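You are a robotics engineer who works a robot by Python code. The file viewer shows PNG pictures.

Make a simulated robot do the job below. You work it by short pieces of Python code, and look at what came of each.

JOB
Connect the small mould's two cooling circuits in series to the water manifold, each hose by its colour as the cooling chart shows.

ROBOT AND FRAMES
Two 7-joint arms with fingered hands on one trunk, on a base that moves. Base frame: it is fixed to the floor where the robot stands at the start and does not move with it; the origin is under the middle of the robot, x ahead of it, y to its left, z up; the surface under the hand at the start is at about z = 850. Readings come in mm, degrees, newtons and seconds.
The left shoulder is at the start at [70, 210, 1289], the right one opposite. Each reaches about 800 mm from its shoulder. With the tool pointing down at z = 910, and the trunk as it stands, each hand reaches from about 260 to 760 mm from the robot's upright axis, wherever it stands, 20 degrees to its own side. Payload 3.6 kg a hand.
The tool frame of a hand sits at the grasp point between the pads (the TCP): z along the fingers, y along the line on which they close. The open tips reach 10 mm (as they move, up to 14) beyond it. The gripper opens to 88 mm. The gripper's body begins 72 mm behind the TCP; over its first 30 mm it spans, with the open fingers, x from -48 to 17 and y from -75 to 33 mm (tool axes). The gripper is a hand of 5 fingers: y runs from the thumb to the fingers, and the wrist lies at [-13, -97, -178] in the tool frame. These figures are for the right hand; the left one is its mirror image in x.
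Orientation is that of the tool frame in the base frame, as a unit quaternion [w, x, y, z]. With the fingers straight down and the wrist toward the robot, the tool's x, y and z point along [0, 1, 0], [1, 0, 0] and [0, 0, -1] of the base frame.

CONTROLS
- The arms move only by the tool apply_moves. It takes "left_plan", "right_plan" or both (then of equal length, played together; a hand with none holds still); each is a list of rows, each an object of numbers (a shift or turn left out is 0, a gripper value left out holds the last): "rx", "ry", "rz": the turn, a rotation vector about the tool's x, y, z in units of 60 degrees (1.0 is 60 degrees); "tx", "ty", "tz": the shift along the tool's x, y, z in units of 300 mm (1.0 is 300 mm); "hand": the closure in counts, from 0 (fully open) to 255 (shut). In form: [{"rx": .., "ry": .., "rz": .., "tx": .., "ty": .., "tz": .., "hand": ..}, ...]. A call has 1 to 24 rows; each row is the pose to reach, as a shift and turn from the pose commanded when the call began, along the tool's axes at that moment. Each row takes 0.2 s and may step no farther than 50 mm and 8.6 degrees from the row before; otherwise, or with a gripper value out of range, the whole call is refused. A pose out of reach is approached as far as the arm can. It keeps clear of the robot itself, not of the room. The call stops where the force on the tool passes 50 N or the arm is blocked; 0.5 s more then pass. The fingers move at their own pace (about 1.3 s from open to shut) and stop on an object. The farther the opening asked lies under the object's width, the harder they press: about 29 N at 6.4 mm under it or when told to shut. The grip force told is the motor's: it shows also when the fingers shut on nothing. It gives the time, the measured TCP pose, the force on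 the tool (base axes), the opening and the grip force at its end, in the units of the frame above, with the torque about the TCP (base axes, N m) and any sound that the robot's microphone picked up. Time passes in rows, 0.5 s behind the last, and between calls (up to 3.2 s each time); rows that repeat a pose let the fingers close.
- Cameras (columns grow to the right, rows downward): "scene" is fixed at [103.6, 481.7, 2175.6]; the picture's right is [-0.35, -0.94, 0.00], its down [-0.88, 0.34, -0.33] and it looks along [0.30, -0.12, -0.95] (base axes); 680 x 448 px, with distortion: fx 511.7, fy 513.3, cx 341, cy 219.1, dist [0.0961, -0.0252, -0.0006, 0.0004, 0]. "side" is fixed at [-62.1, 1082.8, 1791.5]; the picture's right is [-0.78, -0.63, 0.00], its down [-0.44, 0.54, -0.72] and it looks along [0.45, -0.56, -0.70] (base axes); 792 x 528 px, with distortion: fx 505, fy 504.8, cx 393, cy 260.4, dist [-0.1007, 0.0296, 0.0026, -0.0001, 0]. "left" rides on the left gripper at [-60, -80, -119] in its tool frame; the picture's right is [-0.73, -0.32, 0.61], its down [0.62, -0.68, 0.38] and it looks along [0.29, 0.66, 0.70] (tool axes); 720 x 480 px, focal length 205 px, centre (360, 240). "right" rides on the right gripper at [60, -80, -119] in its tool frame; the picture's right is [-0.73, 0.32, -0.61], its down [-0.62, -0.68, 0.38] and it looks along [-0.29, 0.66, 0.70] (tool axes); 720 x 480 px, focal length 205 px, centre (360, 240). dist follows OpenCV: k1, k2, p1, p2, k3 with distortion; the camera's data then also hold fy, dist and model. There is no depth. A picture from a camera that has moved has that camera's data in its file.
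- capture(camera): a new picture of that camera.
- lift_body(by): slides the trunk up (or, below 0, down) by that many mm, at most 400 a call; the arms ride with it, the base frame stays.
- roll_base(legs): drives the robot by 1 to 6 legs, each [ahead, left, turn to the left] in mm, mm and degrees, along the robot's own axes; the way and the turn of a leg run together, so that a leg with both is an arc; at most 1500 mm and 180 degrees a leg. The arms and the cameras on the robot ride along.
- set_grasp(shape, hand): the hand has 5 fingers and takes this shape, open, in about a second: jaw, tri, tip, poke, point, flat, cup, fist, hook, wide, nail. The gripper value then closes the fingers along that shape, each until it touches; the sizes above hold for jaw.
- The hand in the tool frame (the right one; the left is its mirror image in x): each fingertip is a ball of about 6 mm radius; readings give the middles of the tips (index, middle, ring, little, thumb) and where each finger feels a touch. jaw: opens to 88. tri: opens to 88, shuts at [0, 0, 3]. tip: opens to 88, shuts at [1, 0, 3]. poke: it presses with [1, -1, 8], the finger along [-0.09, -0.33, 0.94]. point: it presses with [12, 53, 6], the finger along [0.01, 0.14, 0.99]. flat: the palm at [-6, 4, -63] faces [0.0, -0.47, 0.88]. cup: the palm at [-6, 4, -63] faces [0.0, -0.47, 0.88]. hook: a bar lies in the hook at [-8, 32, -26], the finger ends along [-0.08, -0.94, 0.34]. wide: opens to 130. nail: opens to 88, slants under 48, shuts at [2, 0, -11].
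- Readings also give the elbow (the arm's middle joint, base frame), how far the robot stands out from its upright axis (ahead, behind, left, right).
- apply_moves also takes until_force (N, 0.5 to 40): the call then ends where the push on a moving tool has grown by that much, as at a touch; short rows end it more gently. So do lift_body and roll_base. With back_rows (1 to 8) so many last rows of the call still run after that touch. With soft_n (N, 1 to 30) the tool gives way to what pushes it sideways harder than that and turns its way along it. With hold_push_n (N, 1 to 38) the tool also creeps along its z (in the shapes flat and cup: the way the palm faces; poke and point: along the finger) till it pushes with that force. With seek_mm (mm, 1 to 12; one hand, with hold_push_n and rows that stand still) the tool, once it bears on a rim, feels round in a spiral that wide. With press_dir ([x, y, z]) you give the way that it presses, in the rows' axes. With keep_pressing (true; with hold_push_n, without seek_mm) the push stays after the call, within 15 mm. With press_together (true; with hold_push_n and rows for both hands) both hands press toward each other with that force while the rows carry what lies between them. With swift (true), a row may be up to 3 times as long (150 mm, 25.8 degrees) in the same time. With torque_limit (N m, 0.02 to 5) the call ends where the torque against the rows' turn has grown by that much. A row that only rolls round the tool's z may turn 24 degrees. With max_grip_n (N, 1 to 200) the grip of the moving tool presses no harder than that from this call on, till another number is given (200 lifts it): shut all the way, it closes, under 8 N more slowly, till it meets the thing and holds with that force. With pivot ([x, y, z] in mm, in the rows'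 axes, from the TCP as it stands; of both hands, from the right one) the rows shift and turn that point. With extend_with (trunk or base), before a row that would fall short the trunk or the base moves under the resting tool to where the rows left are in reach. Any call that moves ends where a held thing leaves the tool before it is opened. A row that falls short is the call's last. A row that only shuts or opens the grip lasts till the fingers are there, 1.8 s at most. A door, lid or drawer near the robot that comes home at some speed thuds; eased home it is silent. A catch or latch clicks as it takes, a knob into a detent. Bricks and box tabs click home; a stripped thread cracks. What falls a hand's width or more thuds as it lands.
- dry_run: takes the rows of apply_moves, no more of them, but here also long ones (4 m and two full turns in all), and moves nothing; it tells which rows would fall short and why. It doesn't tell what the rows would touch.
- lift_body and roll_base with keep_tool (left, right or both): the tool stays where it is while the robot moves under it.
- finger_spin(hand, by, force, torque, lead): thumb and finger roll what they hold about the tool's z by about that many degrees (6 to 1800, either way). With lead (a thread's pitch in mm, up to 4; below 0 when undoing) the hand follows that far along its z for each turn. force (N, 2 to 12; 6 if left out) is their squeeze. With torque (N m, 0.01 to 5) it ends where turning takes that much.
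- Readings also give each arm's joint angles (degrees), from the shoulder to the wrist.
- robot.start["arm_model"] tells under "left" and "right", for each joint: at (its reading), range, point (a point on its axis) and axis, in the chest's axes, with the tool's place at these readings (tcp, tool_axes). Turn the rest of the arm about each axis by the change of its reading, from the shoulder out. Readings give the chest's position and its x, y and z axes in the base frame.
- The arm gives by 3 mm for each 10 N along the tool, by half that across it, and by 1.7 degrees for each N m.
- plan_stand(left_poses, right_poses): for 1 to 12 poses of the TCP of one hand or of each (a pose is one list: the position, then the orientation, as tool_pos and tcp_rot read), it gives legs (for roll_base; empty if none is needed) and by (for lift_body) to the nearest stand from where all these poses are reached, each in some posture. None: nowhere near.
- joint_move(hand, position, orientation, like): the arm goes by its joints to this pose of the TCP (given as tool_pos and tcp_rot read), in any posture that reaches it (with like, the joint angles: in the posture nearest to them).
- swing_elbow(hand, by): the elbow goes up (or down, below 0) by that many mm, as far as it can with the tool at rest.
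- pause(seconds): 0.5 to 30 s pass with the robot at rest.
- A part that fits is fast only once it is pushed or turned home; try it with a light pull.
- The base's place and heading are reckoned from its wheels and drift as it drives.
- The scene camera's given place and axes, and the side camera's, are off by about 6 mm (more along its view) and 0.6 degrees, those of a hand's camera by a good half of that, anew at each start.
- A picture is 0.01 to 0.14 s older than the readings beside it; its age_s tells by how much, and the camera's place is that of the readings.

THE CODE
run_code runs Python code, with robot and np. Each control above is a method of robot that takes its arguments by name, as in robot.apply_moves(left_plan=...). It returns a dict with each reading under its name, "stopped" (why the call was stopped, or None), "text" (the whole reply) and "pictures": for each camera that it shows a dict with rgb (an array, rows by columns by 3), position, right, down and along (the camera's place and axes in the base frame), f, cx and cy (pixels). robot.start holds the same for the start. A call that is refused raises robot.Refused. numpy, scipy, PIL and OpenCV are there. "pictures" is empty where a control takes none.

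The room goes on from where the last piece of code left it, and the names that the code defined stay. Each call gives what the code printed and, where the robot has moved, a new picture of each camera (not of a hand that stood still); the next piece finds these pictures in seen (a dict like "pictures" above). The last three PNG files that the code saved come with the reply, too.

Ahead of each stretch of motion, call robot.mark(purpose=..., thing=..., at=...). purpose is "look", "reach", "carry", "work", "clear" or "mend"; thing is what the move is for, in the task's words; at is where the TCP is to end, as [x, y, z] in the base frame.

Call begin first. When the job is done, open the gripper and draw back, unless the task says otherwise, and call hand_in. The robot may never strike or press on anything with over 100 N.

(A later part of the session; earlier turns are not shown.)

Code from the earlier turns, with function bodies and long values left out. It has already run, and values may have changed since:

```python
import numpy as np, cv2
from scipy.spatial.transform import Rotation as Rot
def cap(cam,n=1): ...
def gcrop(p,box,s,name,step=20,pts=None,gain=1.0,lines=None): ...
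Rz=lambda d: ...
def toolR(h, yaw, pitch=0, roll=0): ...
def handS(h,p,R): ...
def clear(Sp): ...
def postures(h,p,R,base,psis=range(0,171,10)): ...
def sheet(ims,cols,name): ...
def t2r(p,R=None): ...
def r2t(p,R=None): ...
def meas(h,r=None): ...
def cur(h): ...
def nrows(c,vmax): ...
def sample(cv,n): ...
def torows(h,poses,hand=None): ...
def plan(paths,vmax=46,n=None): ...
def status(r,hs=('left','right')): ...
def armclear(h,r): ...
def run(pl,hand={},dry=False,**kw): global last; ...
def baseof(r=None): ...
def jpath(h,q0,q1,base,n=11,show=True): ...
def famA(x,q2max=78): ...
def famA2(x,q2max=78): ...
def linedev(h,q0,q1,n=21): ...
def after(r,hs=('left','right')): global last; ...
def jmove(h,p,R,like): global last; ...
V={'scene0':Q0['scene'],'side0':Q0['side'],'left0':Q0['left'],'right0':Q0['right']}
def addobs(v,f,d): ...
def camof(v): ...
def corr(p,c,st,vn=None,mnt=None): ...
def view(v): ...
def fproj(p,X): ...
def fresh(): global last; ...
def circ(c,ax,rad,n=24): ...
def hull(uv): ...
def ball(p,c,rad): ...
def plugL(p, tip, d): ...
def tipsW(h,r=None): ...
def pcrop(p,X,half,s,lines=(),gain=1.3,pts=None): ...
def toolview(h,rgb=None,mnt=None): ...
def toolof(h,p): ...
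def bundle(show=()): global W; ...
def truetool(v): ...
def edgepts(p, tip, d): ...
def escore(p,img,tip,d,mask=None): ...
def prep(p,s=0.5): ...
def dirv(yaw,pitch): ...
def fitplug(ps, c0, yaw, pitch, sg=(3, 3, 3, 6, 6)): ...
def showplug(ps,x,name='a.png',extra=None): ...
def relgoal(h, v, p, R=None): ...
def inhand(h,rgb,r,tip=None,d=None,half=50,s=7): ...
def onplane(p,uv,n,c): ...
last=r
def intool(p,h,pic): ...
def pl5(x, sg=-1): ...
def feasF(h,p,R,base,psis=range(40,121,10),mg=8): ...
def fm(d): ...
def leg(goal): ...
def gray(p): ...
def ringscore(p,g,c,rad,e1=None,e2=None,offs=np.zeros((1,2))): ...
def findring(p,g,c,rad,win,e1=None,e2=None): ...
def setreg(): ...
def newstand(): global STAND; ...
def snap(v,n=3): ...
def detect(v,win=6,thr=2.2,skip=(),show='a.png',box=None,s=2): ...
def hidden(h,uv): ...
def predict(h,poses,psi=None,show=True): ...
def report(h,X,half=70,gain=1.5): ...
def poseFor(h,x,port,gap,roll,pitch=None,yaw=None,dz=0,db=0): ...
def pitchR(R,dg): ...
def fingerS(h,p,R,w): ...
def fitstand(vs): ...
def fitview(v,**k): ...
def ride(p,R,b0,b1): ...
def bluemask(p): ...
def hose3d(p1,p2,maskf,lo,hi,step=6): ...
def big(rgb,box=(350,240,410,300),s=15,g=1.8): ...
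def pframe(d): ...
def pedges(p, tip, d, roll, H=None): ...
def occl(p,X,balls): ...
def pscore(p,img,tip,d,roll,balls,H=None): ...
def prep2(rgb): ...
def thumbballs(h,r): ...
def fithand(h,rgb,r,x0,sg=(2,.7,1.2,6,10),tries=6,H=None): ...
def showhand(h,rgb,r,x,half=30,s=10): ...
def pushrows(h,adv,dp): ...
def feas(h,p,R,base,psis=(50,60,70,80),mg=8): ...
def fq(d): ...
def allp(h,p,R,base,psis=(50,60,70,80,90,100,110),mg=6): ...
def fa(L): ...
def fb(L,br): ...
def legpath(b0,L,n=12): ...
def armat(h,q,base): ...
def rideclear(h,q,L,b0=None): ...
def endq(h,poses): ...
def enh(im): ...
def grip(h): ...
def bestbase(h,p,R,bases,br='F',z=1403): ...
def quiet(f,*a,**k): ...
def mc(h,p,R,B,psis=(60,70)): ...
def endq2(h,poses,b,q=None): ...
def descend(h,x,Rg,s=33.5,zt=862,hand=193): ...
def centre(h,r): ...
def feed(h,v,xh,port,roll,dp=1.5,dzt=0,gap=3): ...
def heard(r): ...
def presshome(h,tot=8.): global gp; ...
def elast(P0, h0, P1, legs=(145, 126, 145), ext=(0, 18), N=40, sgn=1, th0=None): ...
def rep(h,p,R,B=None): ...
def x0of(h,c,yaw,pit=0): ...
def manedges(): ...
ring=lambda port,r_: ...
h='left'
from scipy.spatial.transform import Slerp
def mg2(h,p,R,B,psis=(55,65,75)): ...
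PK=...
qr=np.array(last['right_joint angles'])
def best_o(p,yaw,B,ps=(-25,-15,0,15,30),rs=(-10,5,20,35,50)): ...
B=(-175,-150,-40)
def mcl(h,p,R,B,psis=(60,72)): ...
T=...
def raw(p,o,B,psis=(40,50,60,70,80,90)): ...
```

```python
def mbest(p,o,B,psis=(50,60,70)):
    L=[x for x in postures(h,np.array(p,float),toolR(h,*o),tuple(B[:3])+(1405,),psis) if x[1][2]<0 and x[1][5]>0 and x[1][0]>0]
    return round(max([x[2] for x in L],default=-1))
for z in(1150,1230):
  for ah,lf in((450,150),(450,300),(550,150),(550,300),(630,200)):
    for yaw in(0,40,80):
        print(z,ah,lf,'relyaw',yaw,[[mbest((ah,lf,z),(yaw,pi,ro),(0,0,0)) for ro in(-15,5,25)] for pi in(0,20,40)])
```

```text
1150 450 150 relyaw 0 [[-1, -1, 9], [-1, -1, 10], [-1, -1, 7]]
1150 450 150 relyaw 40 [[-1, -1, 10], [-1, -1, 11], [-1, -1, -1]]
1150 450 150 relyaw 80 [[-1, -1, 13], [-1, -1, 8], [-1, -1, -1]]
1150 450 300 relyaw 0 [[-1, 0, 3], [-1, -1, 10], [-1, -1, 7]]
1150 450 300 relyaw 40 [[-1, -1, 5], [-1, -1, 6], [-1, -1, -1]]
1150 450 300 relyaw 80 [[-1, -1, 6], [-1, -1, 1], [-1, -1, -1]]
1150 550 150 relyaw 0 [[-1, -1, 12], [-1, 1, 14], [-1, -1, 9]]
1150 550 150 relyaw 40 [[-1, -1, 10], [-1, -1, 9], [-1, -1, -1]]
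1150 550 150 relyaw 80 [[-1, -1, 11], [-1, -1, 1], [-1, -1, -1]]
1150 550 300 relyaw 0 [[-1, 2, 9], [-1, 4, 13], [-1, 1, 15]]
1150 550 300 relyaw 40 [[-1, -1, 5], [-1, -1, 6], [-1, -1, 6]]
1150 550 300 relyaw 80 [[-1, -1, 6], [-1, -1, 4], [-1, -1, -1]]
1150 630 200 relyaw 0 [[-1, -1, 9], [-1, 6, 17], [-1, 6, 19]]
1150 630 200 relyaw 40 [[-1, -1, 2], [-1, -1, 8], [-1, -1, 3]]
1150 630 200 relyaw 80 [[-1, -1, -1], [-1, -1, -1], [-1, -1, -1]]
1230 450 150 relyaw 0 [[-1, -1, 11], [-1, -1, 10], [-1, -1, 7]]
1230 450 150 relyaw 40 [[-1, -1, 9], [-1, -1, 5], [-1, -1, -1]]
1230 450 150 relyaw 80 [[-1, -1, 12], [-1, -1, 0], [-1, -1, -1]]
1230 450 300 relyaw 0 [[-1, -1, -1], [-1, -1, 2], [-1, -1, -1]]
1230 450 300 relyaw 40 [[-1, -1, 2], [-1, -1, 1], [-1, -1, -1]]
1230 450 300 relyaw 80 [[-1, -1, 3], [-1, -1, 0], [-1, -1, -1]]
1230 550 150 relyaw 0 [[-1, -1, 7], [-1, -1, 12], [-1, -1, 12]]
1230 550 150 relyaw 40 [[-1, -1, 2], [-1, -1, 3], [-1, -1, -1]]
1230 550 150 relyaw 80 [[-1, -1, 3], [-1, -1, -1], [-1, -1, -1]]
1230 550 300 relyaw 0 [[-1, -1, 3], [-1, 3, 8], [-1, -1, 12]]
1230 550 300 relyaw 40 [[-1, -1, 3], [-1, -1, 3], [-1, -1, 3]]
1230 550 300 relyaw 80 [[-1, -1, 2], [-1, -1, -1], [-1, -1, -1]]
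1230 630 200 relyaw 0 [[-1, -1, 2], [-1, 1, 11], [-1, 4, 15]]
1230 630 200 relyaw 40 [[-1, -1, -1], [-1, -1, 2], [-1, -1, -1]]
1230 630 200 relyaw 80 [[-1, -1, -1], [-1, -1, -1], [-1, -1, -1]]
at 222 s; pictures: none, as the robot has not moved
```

```python
for z in(1150,1230):
  for ah,lf in((350,150),(350,330),(450,150),(450,300),(550,200)):
    for yaw in(0,40,80,120,160):
        print(z,ah,lf,'relyaw',yaw,[[mbest((ah,lf,z),(yaw,pi,ro),(0,0,0),(60,70)) for ro in(25,40,55)] for pi in(-15,0,15)])
```

```text
1150 350 150 relyaw 0 [[7, 11, 18], [9, 7, 8], [0, -1, -1]]
1150 350 150 relyaw 40 [[14, 10, 4], [11, 3, -1], [6, -1, -1]]
1150 350 150 relyaw 80 [[14, 3, -1], [14, 3, -1], [9, 6, -1]]
1150 350 150 relyaw 120 [[9, 0, -1], [15, 7, 2], [15, 12, 4]]
1150 350 150 relyaw 160 [[4, 3, -1], [14, 11, -1], [16, 14, 2]]
1150 350 330 relyaw 0 [[-1, -1, -1], [-1, -1, 21], [-1, 8, 15]]
1150 350 330 relyaw 40 [[-1, -1, 20], [-1, 10, 10], [-1, -1, 1]]
1150 350 330 relyaw 80 [[-1, 13, 6], [-1, -1, -1], [-1, -1, -1]]
1150 350 330 relyaw 120 [[-1, 6, -1], [-1, -1, -1], [-1, 2, -1]]
1150 350 330 relyaw 160 [[-1, -1, -1], [-1, -1, 0], [6, 3, 3]]
1150 450 150 relyaw 0 [[2, 14, 17], [9, 15, 23], [11, 19, 19]]
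1150 450 150 relyaw 40 [[8, 16, 21], [9, 16, 17], [5, 16, 12]]
1150 450 150 relyaw 80 [[16, 24, 15], [13, 16, 13], [4, 11, 13]]
1150 450 150 relyaw 120 [[24, 21, 14], [19, 19, 14], [7, 9, 4]]
1150 450 150 relyaw 160 [[26, 18, 11], [20, 18, 6], [15, 9, -1]]
1150 450 300 relyaw 0 [[2, 6, 7], [3, 13, 11], [9, 2, -1]]
1150 450 300 relyaw 40 [[3, 10, 6], [5, 10, -1], [5, 9, -1]]
1150 450 300 relyaw 80 [[5, 8, -1], [6, 12, 1], [3, 6, 12]]
1150 450 300 relyaw 120 [[15, 8, 5], [8, 13, 12], [4, 10, 9]]
1150 450 300 relyaw 160 [[11, 15, 10], [15, 11, 10], [9, 8, 2]]
1150 550 200 relyaw 0 [[-1, 5, 10], [8, 18, 20], [15, 21, 26]]
1150 550 200 relyaw 40 [[-1, 15, 25], [4, 17, 26], [4, 17, 25]]
1150 550 200 relyaw 80 [[7, 19, 25], [5, 18, 25], [-1, 11, 17]]
1150 550 200 relyaw 120 [[18, 24, 24], [10, 18, 19], [-1, 5, 7]]
1150 550 200 relyaw 160 [[27, 20, 16], [18, 15, 7], [2, 1, -1]]
1230 350 150 relyaw 0 [[0, 11, 14], [5, 6, 6], [-1, -1, -1]]
1230 350 150 relyaw 40 [[7, 9, 2], [6, 2, -1], [0, -1, -1]]
1230 350 150 relyaw 80 [[12, 2, -1], [11, 2, -1], [2, 4, -1]]
1230 350 150 relyaw 120 [[8, -1, -1], [14, 6, -1], [7, 6, -1]]
1230 350 150 relyaw 160 [[3, 2, 3], [13, 12, 1], [16, 8, -1]]
1230 350 330 relyaw 0 [[-1, -1, -1], [-1, 15, 22], [1, 6, 13]]
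1230 350 330 relyaw 40 [[-1, 5, 18], [-1, 9, 8], [-1, -1, -1]]
1230 350 330 relyaw 80 [[-1, 12, 4], [-1, 5, -1], [-1, -1, -1]]
1230 350 330 relyaw 120 [[12, 5, -1], [-1, -1, -1], [-1, -1, -1]]
1230 350 330 relyaw 160 [[11, -1, -1], [-1, -1, -1], [-1, -1, -1]]
1230 450 150 relyaw 0 [[-1, 7, 12], [3, 14, 20], [7, 14, 17]]
1230 450 150 relyaw 40 [[0, 14, 19], [2, 15, 15], [-1, 13, 9]]
1230 450 150 relyaw 80 [[11, 18, 13], [5, 17, 11], [-1, 6, 10]]
1230 450 150 relyaw 120 [[18, 19, 12], [12, 14, 10], [-1, 2, -1]]
1230 450 150 relyaw 160 [[24, 21, 7], [20, 11, 0], [8, 2, -1]]
1230 450 300 relyaw 0 [[-1, 1, 0], [-1, 4, -1], [5, -1, -1]]
1230 450 300 relyaw 40 [[-1, 3, -1], [2, 1, -1], [2, 2, -1]]
1230 450 300 relyaw 80 [[-1, -1, -1], [3, 6, -1], [-1, 2, 6]]
1230 450 300 relyaw 120 [[7, 0, -1], [3, 7, 8], [-1, 3, 4]]
1230 450 300 relyaw 160 [[3, 9, 6], [8, 6, 5], [2, 1, -1]]
1230 550 200 relyaw 0 [[-1, -1, 3], [1, 12, 14], [9, 15, 22]]
1230 550 200 relyaw 40 [[-1, 7, 18], [-1, 14, 23], [-1, 14, 23]]
1230 550 200 relyaw 80 [[0, 15, 23], [-1, 14, 19], [-1, 5, 15]]
1230 550 200 relyaw 120 [[14, 17, 19], [3, 11, 13], [-1, -1, 1]]
1230 550 200 relyaw 160 [[20, 20, 11], [11, 8, 1], [-1, -1, -1]]
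at 222 s; pictures: none, as the robot has not moved
```

```python
for B in [(110,455,-5),(110,455,-12),(70,455,-8)]:
    print(B); rideclear('right',qr,[0,0,0],B+(1406,))
    for p in [(470,750,1230),(520,750,1230),(470,750,1140),(520,750,1140),(490,720,1050),(520,680,1000),(530,620,960)]:
        print('  ',p,[[mbest(p,(yaw,5,ro),B,(60,70)) for ro in(25,40,55)] for yaw in(-20,0,20,40)],[round(clear(handS(h,np.array(p,float),toolR(h,0,5,ro)))['sign']) for ro in(25,40,55)])
```

```text
(110, 455, -5)
right {'sign': 278, 'mould': 459, 'man': 388, 'wall': 105} end [ 594.2  109.1 1332.5] a range [110. 110.]
   (470, 750, 1230) [[4, 11, 20], [1, 8, 13], [-1, 4, 6], [-1, 2, -1]] [179, 179, 179]
   (520, 750, 1230) [[-1, -1, -1], [-1, -1, 23], [-1, -1, 15], [-1, -1, 9]] [193, 193, 193]
   (470, 750, 1140) [[-1, 13, 22], [-1, 9, 16], [-1, 6, 9], [-1, 3, 3]] [139, 143, 143]
   (520, 750, 1140) [[-1, -1, -1], [-1, -1, -1], [-1, -1, 18], [1, -1, 11]] [154, 158, 158]
   (490, 720, 1050) [[12, 18, 30], [9, 15, 24], [7, 15, 18], [6, 13, 12]] [97, 115, 124]
   (520, 680, 1000) [[15, 28, 35], [12, 27, 33], [11, 25, 26], [11, 23, 21]] [58, 89, 117]
   (530, 620, 960) [[16, 29, 36], [14, 28, 36], [13, 26, 32], [14, 25, 18]] [25, 43, 73]
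(110, 455, -12)
right {'sign': 274, 'mould': 502, 'man': 408, 'wall': 155} end [ 548.5   52.7 1332.5] a range [110. 110.]
   (470, 750, 1230) [[-1, 8, 17], [-1, 5, 11], [0, 1, 4], [1, -1, -1]] [179, 179, 179]
   (520, 750, 1230) [[10, 18, 20], [9, 14, 20], [7, 10, 12], [-1, 8, 6]] [193, 193, 193]
   (470, 750, 1140) [[1, 10, 19], [1, 6, 13], [2, 3, 7], [1, 0, 1]] [139, 143, 143]
   (520, 750, 1140) [[10, 19, 28], [-1, 15, 22], [-1, 12, 15], [-1, 9, 8]] [154, 158, 158]
   (490, 720, 1050) [[0, 18, 10], [8, 14, 21], [6, 12, 15], [6, 9, 10]] [97, 115, 124]
   (520, 680, 1000) [[14, 27, 34], [11, 24, 29], [10, 21, 23], [10, 19, 18]] [58, 89, 117]
   (530, 620, 960) [[15, 30, 40], [13, 29, 34], [13, 27, 28], [13, 25, 14]] [25, 43, 73]
(70, 455, -8)
right {'sign': 256, 'mould': 479, 'man': 398, 'wall': 166} end [ 535.5   84.3 1332.5] a range [70. 70.]
   (470, 750, 1230) [[10, 18, 21], [-1, 14, 19], [-1, 10, 12], [-1, 8, 5]] [179, 179, 179]
   (520, 750, 1230) [[-1, -1, -1], [-1, -1, 19], [-1, -1, 22], [-1, -1, 15]] [193, 193, 193]
   (470, 750, 1140) [[-1, 19, 21], [-1, 15, 22], [-1, 12, 15], [-1, 9, 8]] [139, 143, 143]
   (520, 750, 1140) [[-1, -1, -1], [-1, -1, -1], [2, -1, 24], [1, -1, 17]] [154, 158, 158]
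   (490, 720, 1050) [[14, 21, 29], [10, 18, 30], [8, 17, 23], [7, 17, 17]] [97, 115, 124]
   (520, 680, 1000) [[16, 28, 33], [13, 28, 39], [12, 26, 32], [13, 25, 27]] [58, 89, 117]
   (530, 620, 960) [[18, 31, 39], [15, 30, 39], [15, 29, 37], [16, 27, 25]] [25, 43, 73]
at 222 s; pictures: none, as the robot has not moved
```

```python
def along(wps,B,psis=(50,60,70,80),n=3):
    for i in range(len(wps)-1):
        R0,R1=toolR(h,*wps[i][1]),toolR(h,*wps[i+1][1]);sl=Slerp([0,1],Rot.from_matrix([R0,R1]))
        for t in np.linspace(0,1,n+1)[(i>0):]:
            p=np.array(wps[i][0])*(1-t)+t*np.array(wps[i+1][0]);R=sl(t).as_matrix()
            L=[x for x in postures(h,p,R,tuple(B)+(1405,),psis) if x[1][2]<0 and x[1][5]>0 and x[1][0]>-30]
            print(p.round(),' | '.join('%d m%d c%d'%(x[0],x[2],x[3]) for x in L),max(L,key=lambda x:x[2])[1].round() if L else '',round(min(clear(handS(h,p,R)).values())))
B=(-150,-190,-38)
def rel2t(B,ah,lf,z): return tuple((np.array([B[0],B[1],0])+Rz(B[2])@[ah,lf,0]+[0,0,z]).round())
wps=[((312,-236,862),(142,2.5,4)),((328,-250,990),(138,0,10)),((305,-270,1100),(105,0,30)),((280,-265,1190),(55,0,45)),(rel2t(B,325,345,1225),(B[2]+5,3,50))]
along(wps,B)
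```

```text
[ 312. -236.  862.] 50 m20 c228 | 60 m33 c208 | 70 m43 c193 | 80 m37 c182 [ 49.  50. -99.  75. -61.  37.  88.] 313
[ 317. -241.  905.] 50 m14 c245 | 60 m28 c220 | 70 m43 c198 | 80 m36 c183 [  57.   54. -103.   84.  -67.   38.   98.] 313
[ 323. -245.  947.] 50 m8 c267 | 60 m22 c238 | 70 m39 c212 | 80 m34 c191 [  66.   57. -108.   92.  -72.   40.  105.] 312
[ 328. -250.  990.] 50 m4 c293 | 60 m17 c260 | 70 m34 c230 | 80 m31 c204 [  75.   59. -113.   98.  -74.   42.  111.] 312
[ 320. -257. 1027.] 50 m0 c329 | 60 m12 c293 | 70 m28 c257 | 80 m25 c225 [  86.   57. -119.  106.  -81.   48.  115.] 334
[ 313. -263. 1063.] 60 m10 c325 | 70 m24 c286 | 80 m18 c250 [  94.   54. -122.  112.  -86.   54.  116.] 360
[ 305. -270. 1100.] 50 m0 c341 | 60 m11 c334 | 70 m19 c314 | 80 m10 c275 [ 100.   51. -123.  118.  -89.   62.  116.] 390
[ 297. -268. 1130.] 60 m9 c340 | 70 m16 c328 | 80 m7 c286 [ 107.   52. -125.  126.  -93.   65.  107.] 419
[ 288. -267. 1160.] 60 m8 c349 | 70 m10 c340 | 80 m4 c296 [ 113.   53. -126.  133.  -95.   67.   97.] 428
[ 280. -265. 1190.] 60 m4 c360 | 70 m4 c349 | 80 m2 c304 [ 131.   49. -141.  140.  -95.   59.   86.] 431
[ 293. -216. 1202.]   381
[ 306. -167. 1213.] 50 m4 c386 | 60 m4 c379 | 70 m4 c362 | 80 m4 c327 [  2. 126. -22. 140. -72.  41. -20.] 324
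[ 319. -118. 1225.] 50 m14 c355 | 60 m14 c349 | 70 m14 c343 | 80 m8 c330 [ 12. 126. -35. 130. -56.  48. -74.] 276
at 222 s; pictures: none, as the robot has not moved
```

```python
def mA(p,o,B,psis=(55,65,75)):
    L=[x for x in postures(h,np.array(p,float),toolR(h,*o),tuple(B[:3])+(1405,),psis) if x[1][2]<-60 and x[1][5]>0 and x[1][0]>25 and x[1][1]<80]
    return ','.join('%d/%d'%(x[2],x[3]) for x in L) or '-'
for B in [(0,455,0),(30,455,0),(60,455,-2),(30,450,5),(70,450,3)]:
    print(B); rideclear('right',qr,[0,0,0],B+(1406,))
    for p,o in [((547,557.5,902),(0,5,21)),((547,557.5,902),(0,5,32)),((547,627.5,902),(0,5,21)),((547,627.5,902),(0,5,32)),((400,705,862),(85,2,4)),((470,720,1130),(0,10,45)),((500,720,1130),(0,10,45)),((500,680,1130),(0,10,45)),((480,650,1200),(0,10,45)),((500,700,1050),(0,10,40))]:
        print('    ',p,o,mA(p,o,B))
```

```text
(0, 455, 0)
right {'sign': 229, 'mould': 435, 'man': 386, 'wall': 184} end [ 512.5  152.6 1332.5] a range [0. 0.]
     (547, 557.5, 902) (0, 5, 21) 14/12,20/9,15/4
     (547, 557.5, 902) (0, 5, 32) 15/13,24/9,25/4
     (547, 627.5, 902) (0, 5, 21) 15/19,22/17,17/15
     (547, 627.5, 902) (0, 5, 32) 16/37,27/36,26/36
     (400, 705, 862) (85, 2, 4) 13/57,8/58,3/59
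     (470, 720, 1130) (0, 10, 45) 7/257,21/255
     (500, 720, 1130) (0, 10, 45) 12/254,20/251
     (500, 680, 1130) (0, 10, 45) 2/233,15/231,21/228
     (480, 650, 1200) (0, 10, 45) 0/281,12/278,15/274
     (500, 700, 1050) (0, 10, 40) 7/178,20/177,23/175
(30, 455, 0)
right {'sign': 242, 'mould': 431, 'man': 381, 'wall': 154} end [ 542.5  152.6 1332.5] a range [30. 30.]
     (547, 557.5, 902) (0, 5, 21) 12/20,20/15,14/11
     (547, 557.5, 902) (0, 5, 32) 13/20,23/15,24/11
     (547, 627.5, 902) (0, 5, 21) 14/23,21/22,15/20
     (547, 627.5, 902) (0, 5, 32) 15/41,25/40,25/40
     (400, 705, 862) (85, 2, 4) 16/60,10/61,5/62
     (470, 720, 1130) (0, 10, 45) 1/258,21/256
     (500, 720, 1130) (0, 10, 45) 7/255,21/252
     (500, 680, 1130) (0, 10, 45) 11/232,21/229
     (480, 650, 1200) (0, 10, 45) 8/279,16/275
     (500, 700, 1050) (0, 10, 40) 4/179,17/178,22/176
(60, 455, -2)
right {'sign': 254, 'mould': 441, 'man': 383, 'wall': 136} end [ 561.7  134.9 1332.5] a range [60. 60.]
     (547, 557.5, 902) (0, 5, 21) 11/29,19/24,13/18
     (547, 557.5, 902) (0, 5, 32) 12/27,21/23,24/18
     (547, 627.5, 902) (0, 5, 21) 13/28,20/26,14/24
     (547, 627.5, 902) (0, 5, 32) 14/45,24/45,25/44
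     (400, 705, 862) (85, 2, 4) 17/63,13/64,7/65
     (470, 720, 1130) (0, 10, 45) 7/257
     (500, 720, 1130) (0, 10, 45) 18/253
     (500, 680, 1130) (0, 10, 45) 3/233,21/230
     (480, 650, 1200) (0, 10, 45) 13/275
     (500, 700, 1050) (0, 10, 40) 13/179,22/177
(30, 450, 5)
right {'sign': 252, 'mould': 404, 'man': 375, 'wall': 127} end [ 566.9  193.5 1332.5] a range [30. 30.]
     (547, 557.5, 902) (0, 5, 21) 12/15,20/11,15/7
     (547, 557.5, 902) (0, 5, 32) 13/15,22/11,25/7
     (547, 627.5, 902) (0, 5, 21) 14/20,21/19,16/18
     (547, 627.5, 902) (0, 5, 32) 15/38,25/38,26/37
     (400, 705, 862) (85, 2, 4) 14/58,9/59,3/60
     (470, 720, 1130) (0, 10, 45) 10/258,21/255
     (500, 720, 1130) (0, 10, 45) 1/256,14/254,21/252
     (500, 680, 1130) (0, 10, 45) 4/234,16/232,21/229
     (480, 650, 1200) (0, 10, 45) 4/281,15/278,16/274
     (500, 700, 1050) (0, 10, 40) 7/178,20/177,23/176
(70, 450, 3)
right {'sign': 270, 'mould': 415, 'man': 376, 'wall': 97} end [ 597.7  174.9 1332.5] a range [70. 70.]
     (547, 557.5, 902) (0, 5, 21) 10/27,19/22,13/16
     (547, 557.5, 902) (0, 5, 32) 11/26,20/22,24/17
     (547, 627.5, 902) (0, 5, 21) 12/26,20/25,14/23
     (547, 627.5, 902) (0, 5, 32) 13/44,23/44,25/43
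     (400, 705, 862) (85, 2, 4) 15/63,13/64,6/64
     (470, 720, 1130) (0, 10, 45) 18/256
     (500, 720, 1130) (0, 10, 45) 4/256,21/253
     (500, 680, 1130) (0, 10, 45) 9/233,21/230
     (480, 650, 1200) (0, 10, 45) 7/279,14/275
     (500, 700, 1050) (0, 10, 40) 2/180,15/179,22/177
at 222 s; pictures: none, as the robot has not moved
```

```python
pc,Rc=cur(h);print(pc)
W1=[(pc+[0,0,25],Rc),(pc+[0,3,85],toolR(h,6,4,23)),(np.array([590,290,1095.]),toolR(h,68,0,34))]
P=plan({h:W1},vmax=44)[h];print(len(P));predict(h,P)
B=(-150,-190,-38);L=leg(B);print(L);q=endq(h,P)
rideclear('left',q,L);rideclear('right',qr,L)
wps=[((312,-236,862),(142,2.5,4)),((328,-250,990),(138,0,10)),((325,-275,1100),(100,0,30)),((335,-290,1170),(40,0,45)),(rel2t(B,465,215,1205),(B[2],10,45))]
along(wps,B)
```

```text
[555.3 258.5 903.3]
12
0 [555.3 258.5 920.6] 75 [  71.3   16.7 -123.5   94.8 -112.3   72.6   27.8] 8 arm 71 {'sign': 48, 'mould': 135, 'man': 19, 'wall': 120}
1 [555.3 259.2 955.1] 75 [  75.5   19.6 -122.1  101.2 -109.7   74.1   30. ] 7 arm 61 {'sign': 59, 'mould': 133, 'man': 22, 'wall': 117}
2 [555.3 262.1 993.4] 75 [  80.1   23.4 -120.3  107.9 -106.3   74.6   33.9] 6 arm 52 {'sign': 70, 'mould': 133, 'man': 45, 'wall': 113}
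3 [ 556.2  264.6 1014.6] 75 [  82.7   25.3 -119.3  111.2 -104.    74.5   41. ] 6 arm 49 {'sign': 67, 'mould': 138, 'man': 63, 'wall': 112}
4 [ 558.1  267.5 1034. ] 75 [  85.    27.3 -118.3  114.  -101.9   74.3   47.8] 7 arm 47 {'sign': 64, 'mould': 144, 'man': 80, 'wall': 111}
5 [ 561.1  270.5 1051.4] 75 [  87.2   29.2 -117.4  116.2 -100.    73.9   54.3] 7 arm 46 {'sign': 65, 'mould': 148, 'man': 96, 'wall': 111}
6 [ 565.1  273.8 1066.2] 75 [  89.    31.1 -116.6  118.   -98.5   73.2   60.7] 8 arm 46 {'sign': 64, 'mould': 152, 'man': 110, 'wall': 110}
7 [ 570.1  277.4 1078.3] 79 [  86.8   34.3 -111.8  119.3  -99.2   75.9   66.3] 5 arm 47 {'sign': 67, 'mould': 156, 'man': 121, 'wall': 110}
8 [ 575.9  281.3 1087.4] 79 [  87.9   36.1 -111.2  120.1  -98.5   75.    72.3] 6 arm 48 {'sign': 74, 'mould': 158, 'man': 130, 'wall': 110}
9 [ 582.6  285.5 1093. ] 79 [  88.6   37.8 -110.9  120.6  -98.4   73.8   78.2] 7 arm 49 {'sign': 82, 'mould': 159, 'man': 135, 'wall': 110}
10 [ 587.4  288.5 1094.8] 79 [  88.8   38.9 -110.7  120.6  -98.7   72.9   82. ] 8 arm 50 {'sign': 87, 'mould': 159, 'man': 137, 'wall': 111}
11 [ 590.  290. 1095.] 79 [  88.8   39.4 -110.7  120.6  -98.9   72.4   83.9] 9 arm 51 {'sign': 91, 'mould': 158, 'man': 137, 'wall': 111}
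[-4.786475618888185, -615.8882605539908, -14.364674285411724]
left {'sign': 51, 'mould': 158, 'man': 137, 'wall': 51} end [ 246.7 -338.1 1094.9] a range [-150.  169.]
right {'sign': 369, 'mould': 650, 'man': 521, 'wall': 190} end [  67.7 -743.8 1332.9] a range [-150.  169.]
[ 312. -236.  862.] 50 m20 c228 | 60 m33 c208 | 70 m43 c193 | 80 m37 c182 [ 49.  50. -99.  75. -61.  37.  88.] 313
[ 317. -241.  905.] 50 m14 c245 | 60 m28 c220 | 70 m43 c198 | 80 m36 c183 [  57.   54. -103.   84.  -67.   38.   98.] 313
[ 323. -245.  947.] 50 m8 c267 | 60 m22 c238 | 70 m39 c212 | 80 m34 c191 [  66.   57. -108.   92.  -72.   40.  105.] 312
[ 328. -250.  990.] 50 m4 c293 | 60 m17 c260 | 70 m34 c230 | 80 m31 c204 [  75.   59. -113.   98.  -74.   42.  111.] 312
[ 327. -258. 1027.] 50 m1 c329 | 60 m13 c293 | 70 m28 c258 | 80 m24 c227 [  86.   57. -118.  104.  -80.   49.  111.] 327
[ 326. -267. 1063.] 50 m0 c333 | 60 m11 c325 | 70 m25 c287 | 80 m17 c251 [  94.   54. -121.  109.  -84.   56.  110.] 347
[ 325. -275. 1100.] 50 m1 c340 | 60 m11 c333 | 70 m18 c314 | 80 m9 c276 [ 100.   51. -122.  114.  -87.   63.  107.] 371
[ 328. -280. 1123.] 50 m0 c347 | 60 m10 c338 | 70 m16 c323 | 80 m7 c283 [ 105.   52. -124.  119.  -90.   64.   92.] 386
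[ 332. -285. 1147.] 60 m8 c344 | 70 m15 c330 | 80 m6 c288 [ 109.   54. -125.  124.  -94.   65.   76.] 372
[ 335. -290. 1170.] 60 m5 c352 | 70 m16 c334 | 80 m7 c291 [ 115.   57. -128.  127.  -96.   64.   57.] 360
[ 340. -296. 1182.] 60 m2 c359 | 70 m16 c334 | 80 m9 c291 [ 119.   59. -131.  126.  -94.   62.   28.] 340
[ 344. -301. 1193.] 60 m0 c363 | 70 m14 c336 | 80 m11 c294 [ 122.   61. -132.  123.  -89.   61.   -2.] 327
[ 349. -307. 1205.] 60 m0 c361 | 70 m14 c340 | 80 m11 c299 [ 123.   60. -132.  118.  -83.   61.  -32.] 323
at 222 s; pictures: none, as the robot has not moved
```

```python
pc,Rc=cur(h)
W1=[(pc+[1,0,25],Rc),(pc+[0,6,85],toolR(h,8,4,27)),(np.array([585,315,1095.]),toolR(h,70,0,38))]
P=[(pc+[2,0,0],Rc),(pc+[2,0,2],Rc)]+plan({h:W1},vmax=44)[h];print(len(P),predict(h,P,show=False))
robot.mark(purpose='clear',thing='red hose plug in RETURN',at=list(t2r(*P[-1])[0]))
r=run({h:P},hand={h:180})
```

```text
14 47.22310761362064
left rows 14 off [-0.8  1.1 -0.4] 0.5
t 224.9 stopped None trunk [54.7, 368.2, 1406.2] base [48.5, 367.8, -3.7]
left T [ 584.2  316.1 1094.6] F [-0.3  0.7  0.1] w 26.4 g 0.1 q [92.0, 42.7, -116.0, 127.8, -105.8, 70.2, 91.7] sw 76 clr {'sign': 81, 'mould': 138, 'man': 137, 'wall': 53}
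   left joints allow a turn about the tool's z of : [80.0, -90.0]
   stops so far : 1
at 225 s; pictures: scene, left, side
```

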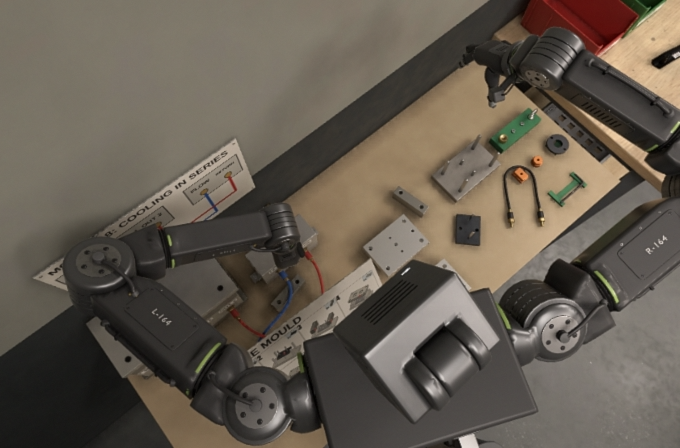

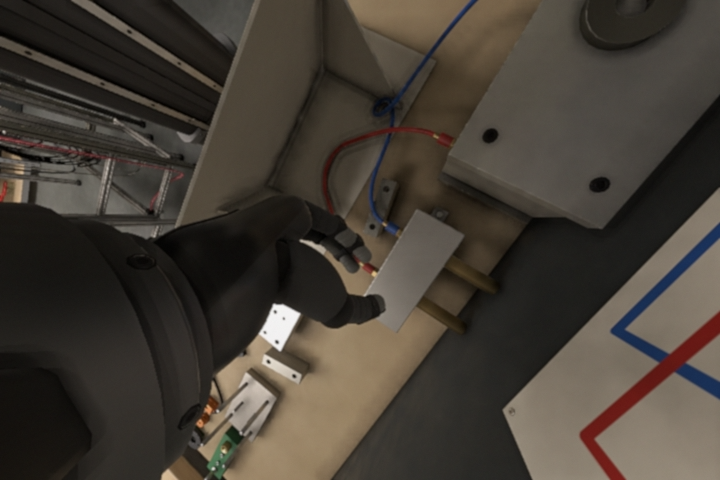

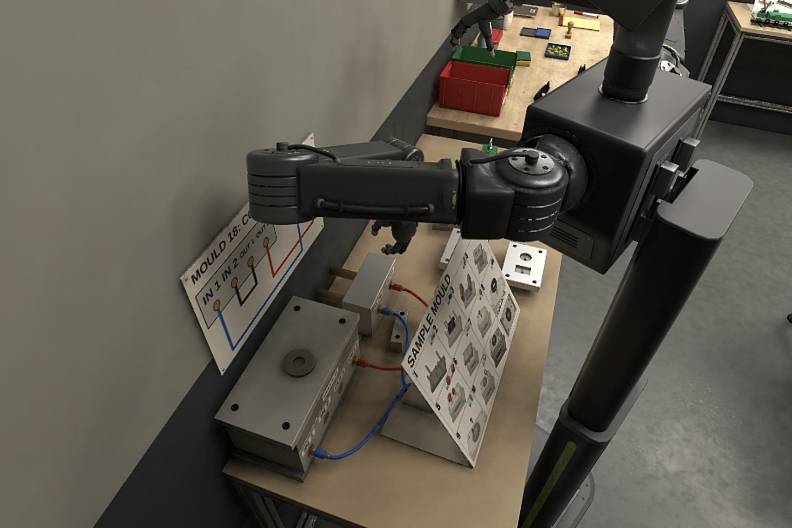

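```python
B=(-150,-165,-38);L=leg(B);print(L)
rideclear('left',np.array(last['left_joint angles']),L);rideclear('right',qr,L)
pe=armat('left',np.array(last['left_joint angles']),B+(1406,))[0]
robot.mark(purpose='reach',thing='black hose',at=list(t2r(pe,np.eye(3))[0]))
r=after(robot.roll_base(legs=[L]));newstand();print(baseof())
```

```text
[-17.918636472495248, -593.9069910724248, -14.364674285411724]
left {'sign': 29, 'mould': 141, 'man': 138, 'wall': 54} end [ 246.2 -288.3 1096.1] a range [-150.  169.]
right {'sign': 369, 'mould': 651, 'man': 521, 'wall': 190} end [  67.7 -718.8 1332.7] a range [-150.  169.]
t 229.2 stopped None trunk [-77.4, -220.1, 1407.4] base [-84.3, -214.9, -18.3]
left T [ 239.2 -296.1 1094.4] F [ 0.1  0.3 -0.3] w 26.4 g 0.0 q [91.9, 42.7, -116.0, 127.9, -105.9, 70.2, 91.8] sw 76 clr {'sign': 311, 'mould': 611, 'man': 509, 'wall': 332}
right T [  62.2 -728.4 1329.9] F [ 0.5 -0.2 -0.4] w 87.6 g 0.0 q [123.1, 71.7, -109.8, 111.0, 86.7, -64.3, 28.7] sw 89 clr {'sign': 889, 'mould': 1207, 'man': 1084, 'wall': 645}
   stops so far : 1
(np.float64(-156.6032818007423), np.float64(-171.9872505441088), np.float64(-38.30056000146905), np.float64(1407.4))
at 229 s; pictures: scene, right, left, side
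```

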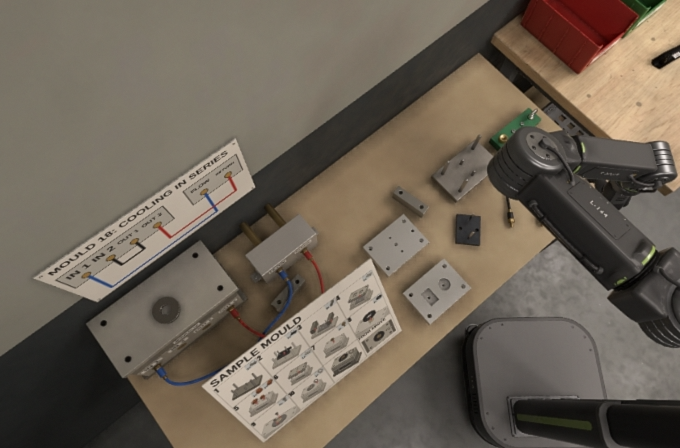

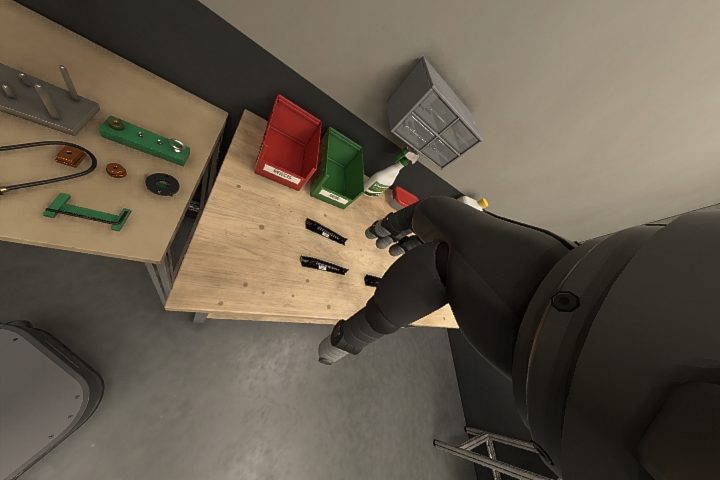

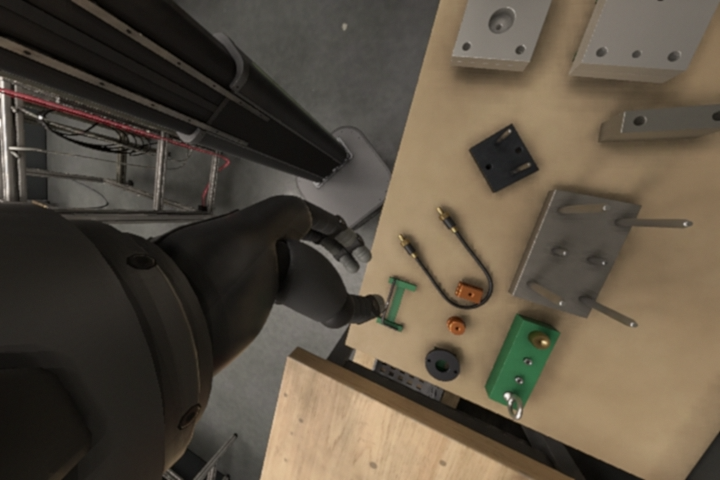

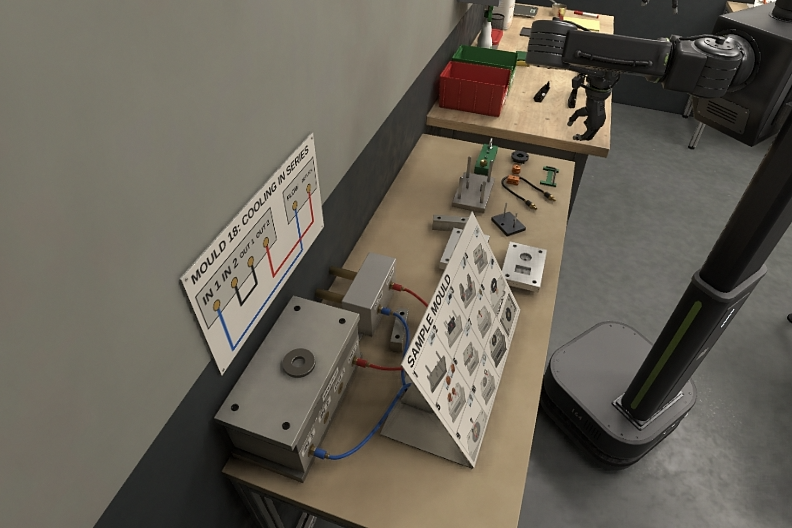

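```python
v=snap('left61');pS=cap('scene',3);pD=cap('side',3)
x61=fitplug([v],[312.3,-236.1,859],142,0,sg=(8,8,.7,6,1))
xB=fitplug([v],[262.8,-298.8,859],142,0,sg=(8,8,.7,6,1))
showplug([v],x61,'a.png')
gcrop(V['left61'],(380,180,540,340),6,'b.png',step=20,gain=1.3)
sheet([gcrop(pD,(280,300,480,500),4,None,step=20,gain=1.4),gcrop(pS,(130,250,330,448),4,None,step=20,gain=1.4)],2,'c.png')
```

```text
plug [ 313.2 -239.7  858.9  143.4   -0.2] 39.9
plug [ 268.1 -296.3  859.   147.4   -0.1] 38.3
at 229 s; pictures: a.png, b.png, c.png
```

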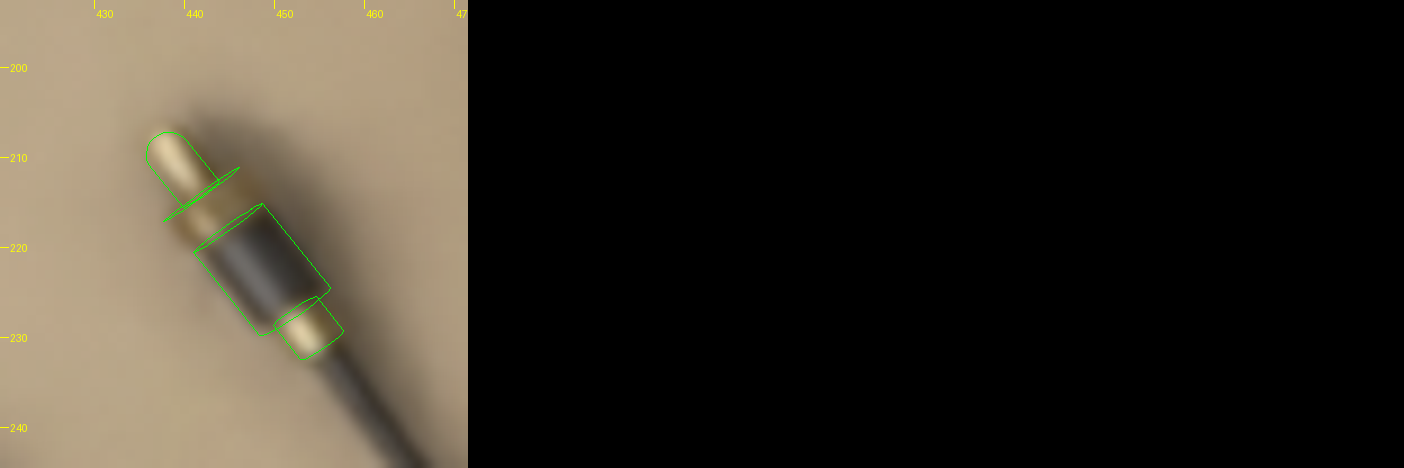

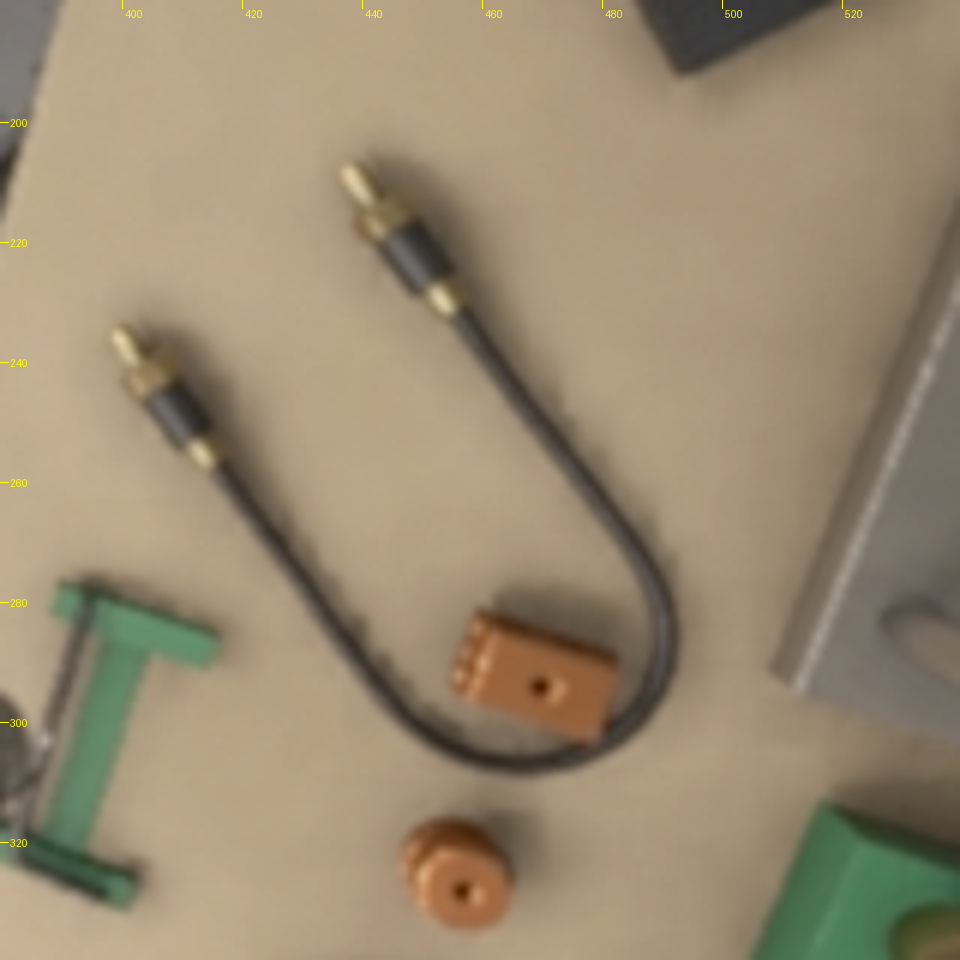

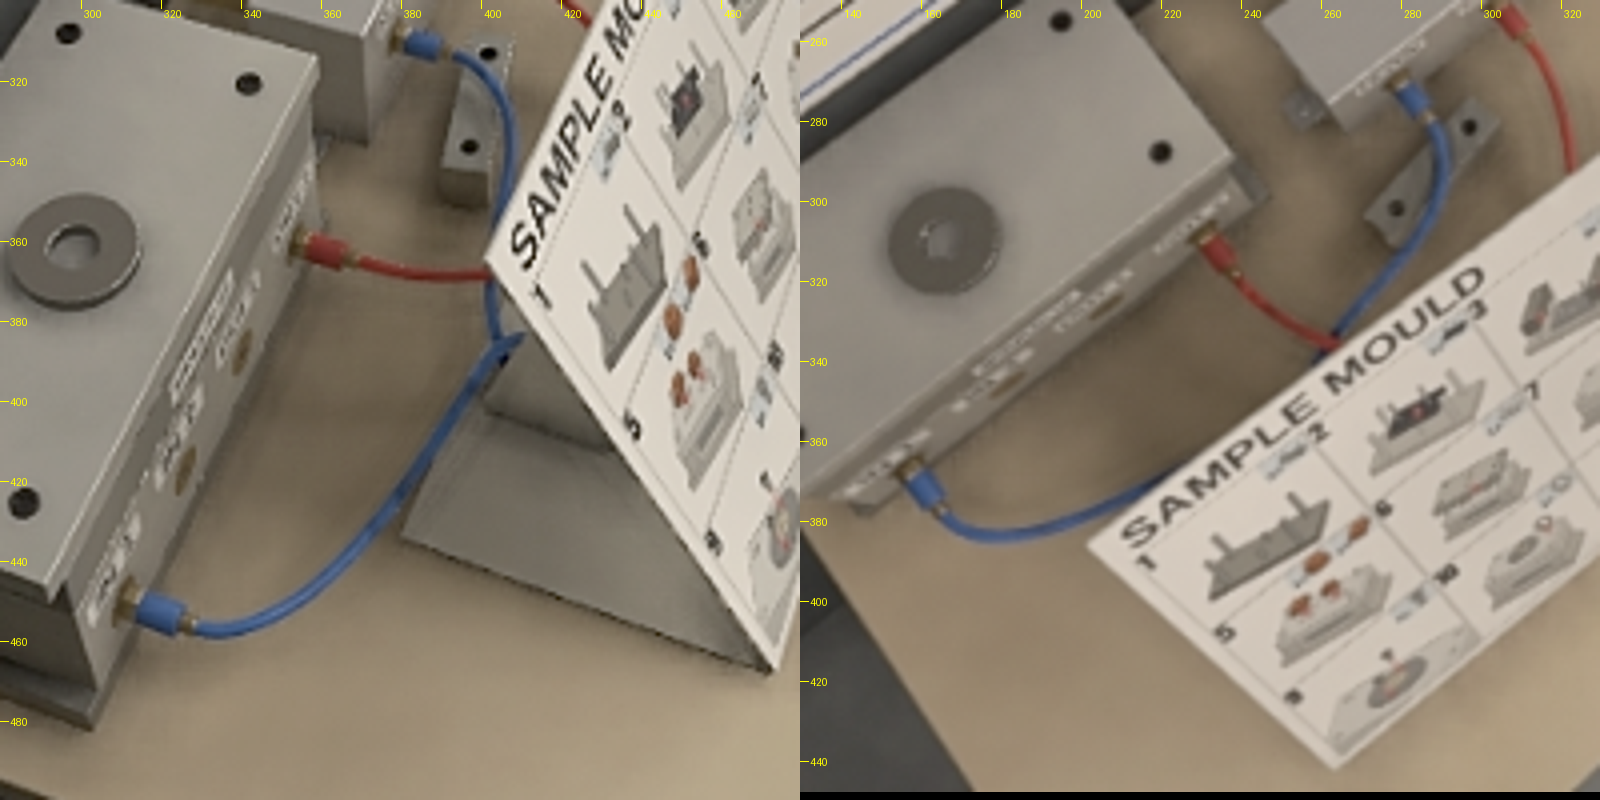

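```python
yawA=143;Rg=toolR(h,yawA,2.5,3)
cA=np.array([313.2,-239.7,859])-4.5*dirv(yawA,0)
g,Rg_=relgoal(h,'left61',cA-Rg@np.array([0,-1,2.5])+[0,0,18],Rg);print(g,cur(h)[0],truetool('left61')[0])
W2=[(g+[-14,-12,100],toolR(h,122,2,14)),(g+[0,0,30],toolR(h,141,2.5,4)),(g,Rg_)]
P=plan({h:W2},vmax=42)[h];print(len(P));predict(h,P)
```

```text
[ 316.5 -243.5  879.4] [ 239.2 -296.1 1094.4] [ 238.9 -296.  1094.5]
16
0 [ 242.2 -294.5 1093.2] 76 [  91.7   43.3 -116.2  126.7 -104.5   69.3   92.1] 12 arm 310 {'sign': 448, 'mould': 768, 'man': 604, 'wall': 456}
1 [ 247.9 -291.3 1089.7] 76 [  91.3   44.4 -115.9  124.9 -102.3   68.2   93.7] 13 arm 305 {'sign': 440, 'mould': 761, 'man': 595, 'wall': 450}
2 [ 254.8 -287.3 1083.4] 76 [  90.4   45.7 -115.5  122.4  -99.7   66.6   95.6] 14 arm 299 {'sign': 431, 'mould': 750, 'man': 584, 'wall': 444}
3 [ 261.5 -283.4 1075.2] 76 [  89.1   46.9 -115.1  119.8  -97.4   65.    97.5] 16 arm 291 {'sign': 421, 'mould': 740, 'man': 573, 'wall': 438}
4 [ 267.9 -279.4 1065.2] 76 [  87.5   48.  -114.6  117.   -95.2   63.3   99.3] 18 arm 283 {'sign': 411, 'mould': 730, 'man': 560, 'wall': 424}
5 [ 274.1 -275.5 1053.7] 76 [  85.4   48.9 -113.9  114.   -93.1   61.5  101. ] 19 arm 274 {'sign': 402, 'mould': 719, 'man': 548, 'wall': 409}
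6 [ 280.1 -271.6 1040.9] 76 [  83.    49.8 -112.9  110.7  -91.    59.7  102.5] 21 arm 265 {'sign': 393, 'mould': 709, 'man': 536, 'wall': 394}
7 [ 285.9 -267.6 1027.1] 76 [  80.2   50.5 -111.7  107.3  -88.9   57.9  103.8] 23 arm 256 {'sign': 384, 'mould': 699, 'man': 524, 'wall': 379}
8 [ 291.4 -263.7 1012.4] 76 [  77.1   51.1 -110.2  103.7  -86.6   56.1  104.9] 25 arm 246 {'sign': 376, 'mould': 690, 'man': 512, 'wall': 365}
9 [ 296.7 -259.9  997.1] 76 [  73.8   51.4 -108.5   99.9  -84.2   54.3  105.9] 27 arm 237 {'sign': 368, 'mould': 681, 'man': 501, 'wall': 351}
10 [ 301.9 -256.   981.4] 76 [  70.2   51.6 -106.4   96.   -81.6   52.6  106.6] 28 arm 228 {'sign': 361, 'mould': 672, 'man': 490, 'wall': 339}
11 [ 307.5 -251.4  964.1] 76 [  65.7   52.6 -103.5   92.2  -78.2   49.6  105. ] 31 arm 215 {'sign': 349, 'mould': 659, 'man': 474, 'wall': 326}
12 [ 313.1 -246.5  942.7] 76 [ 60.   53.  -99.8  87.5 -74.   46.5 101.9] 34 arm 203 {'sign': 336, 'mould': 646, 'man': 457, 'wall': 315}
13 [ 316.4 -243.6  916.7] 76 [ 53.9  52.1 -95.9  81.6 -68.8  43.5  97.9] 38 arm 193 {'sign': 326, 'mould': 626, 'man': 429, 'wall': 308}
14 [ 316.5 -243.5  892.7] 76 [ 49.8  49.8 -93.8  76.3 -65.2  41.8  93.8] 39 arm 189 {'sign': 323, 'mould': 616, 'man': 415, 'wall': 307}
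15 [ 316.5 -243.5  879.4] 76 [ 47.9  48.3 -92.9  73.1 -63.4  41.3  91.2] 40 arm 189 {'sign': 321, 'mould': 612, 'man': 410, 'wall': 307}
at 229 s; pictures: none, as the robot has not moved
```

```python
robot.mark(purpose='reach',thing='black hose plug',at=list(t2r(g-[0,0,17],Rg)[0]))
r=run({h:P},hand={h:184},max_grip_n=7.5)
v=snap('left62');rgb=V['left62']['rgb']
x0=x0of(h,[313.4,-239.8,859],143);print(x0)
x=fithand(h,rgb,last,x0,sg=(4,3,1.2,5,1.5),tries=6)
pm,Rm=r2t(*meas(h,last));tip,d=pl5(x);print('dir',(Rm@d).round(3).tolist(),'sleeve',pm+Rm@(tip-32*d))
showhand(h,rgb,last,x,half=40,s=10).save('/tmp/a.png')
print(fitplug([v],[313.2,-239.7,859],143,0,sg=(4,4,.7,4,1)))
```

```text
left rows 16 off [ 1.5 -1.   2.8] 0.21
t 233.6 stopped None trunk [-76.8, -217.8, 1405.4] base [-84.3, -214.9, -18.3]
left T [ 318.1 -244.5  882.2] F [ 0.2 -0.2  0. ] w 25.0 g 0.0 q [52.4, 48.7, -99.5, 74.7, -59.3, 38.5, 90.4] sw 72 clr {'sign': 192, 'mould': 511, 'man': 400, 'wall': 306}
   left joints allow a turn about the tool's z of : [250.0, -30.0]
   stops so far : 1
[37.6  0.2 23.2  0.1  2.4]
   [36.7, -2.3, 22.1, 0.2, 1.5] 2 395.2 tip [-36.7  -2.2  23. ]
   [36.5, -2.1, 22.4, -0.0, 1.2] 2 394.7 tip [-36.5  -2.1  23.1]
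   [36.5, -1.9, 22.6, -0.3, 1.0] 2 394.0 tip [-36.5  -2.1  23.3]
dir [-0.8, 0.6, 0.016] sleeve [ 315.6 -238.4  860.4]
plug [ 314.8 -237.8  859.3  141.5   -0.3] 39.2
[ 314.8 -237.8  859.3  141.5   -0.3]
at 234 s; pictures: scene, left, side, a.png
```

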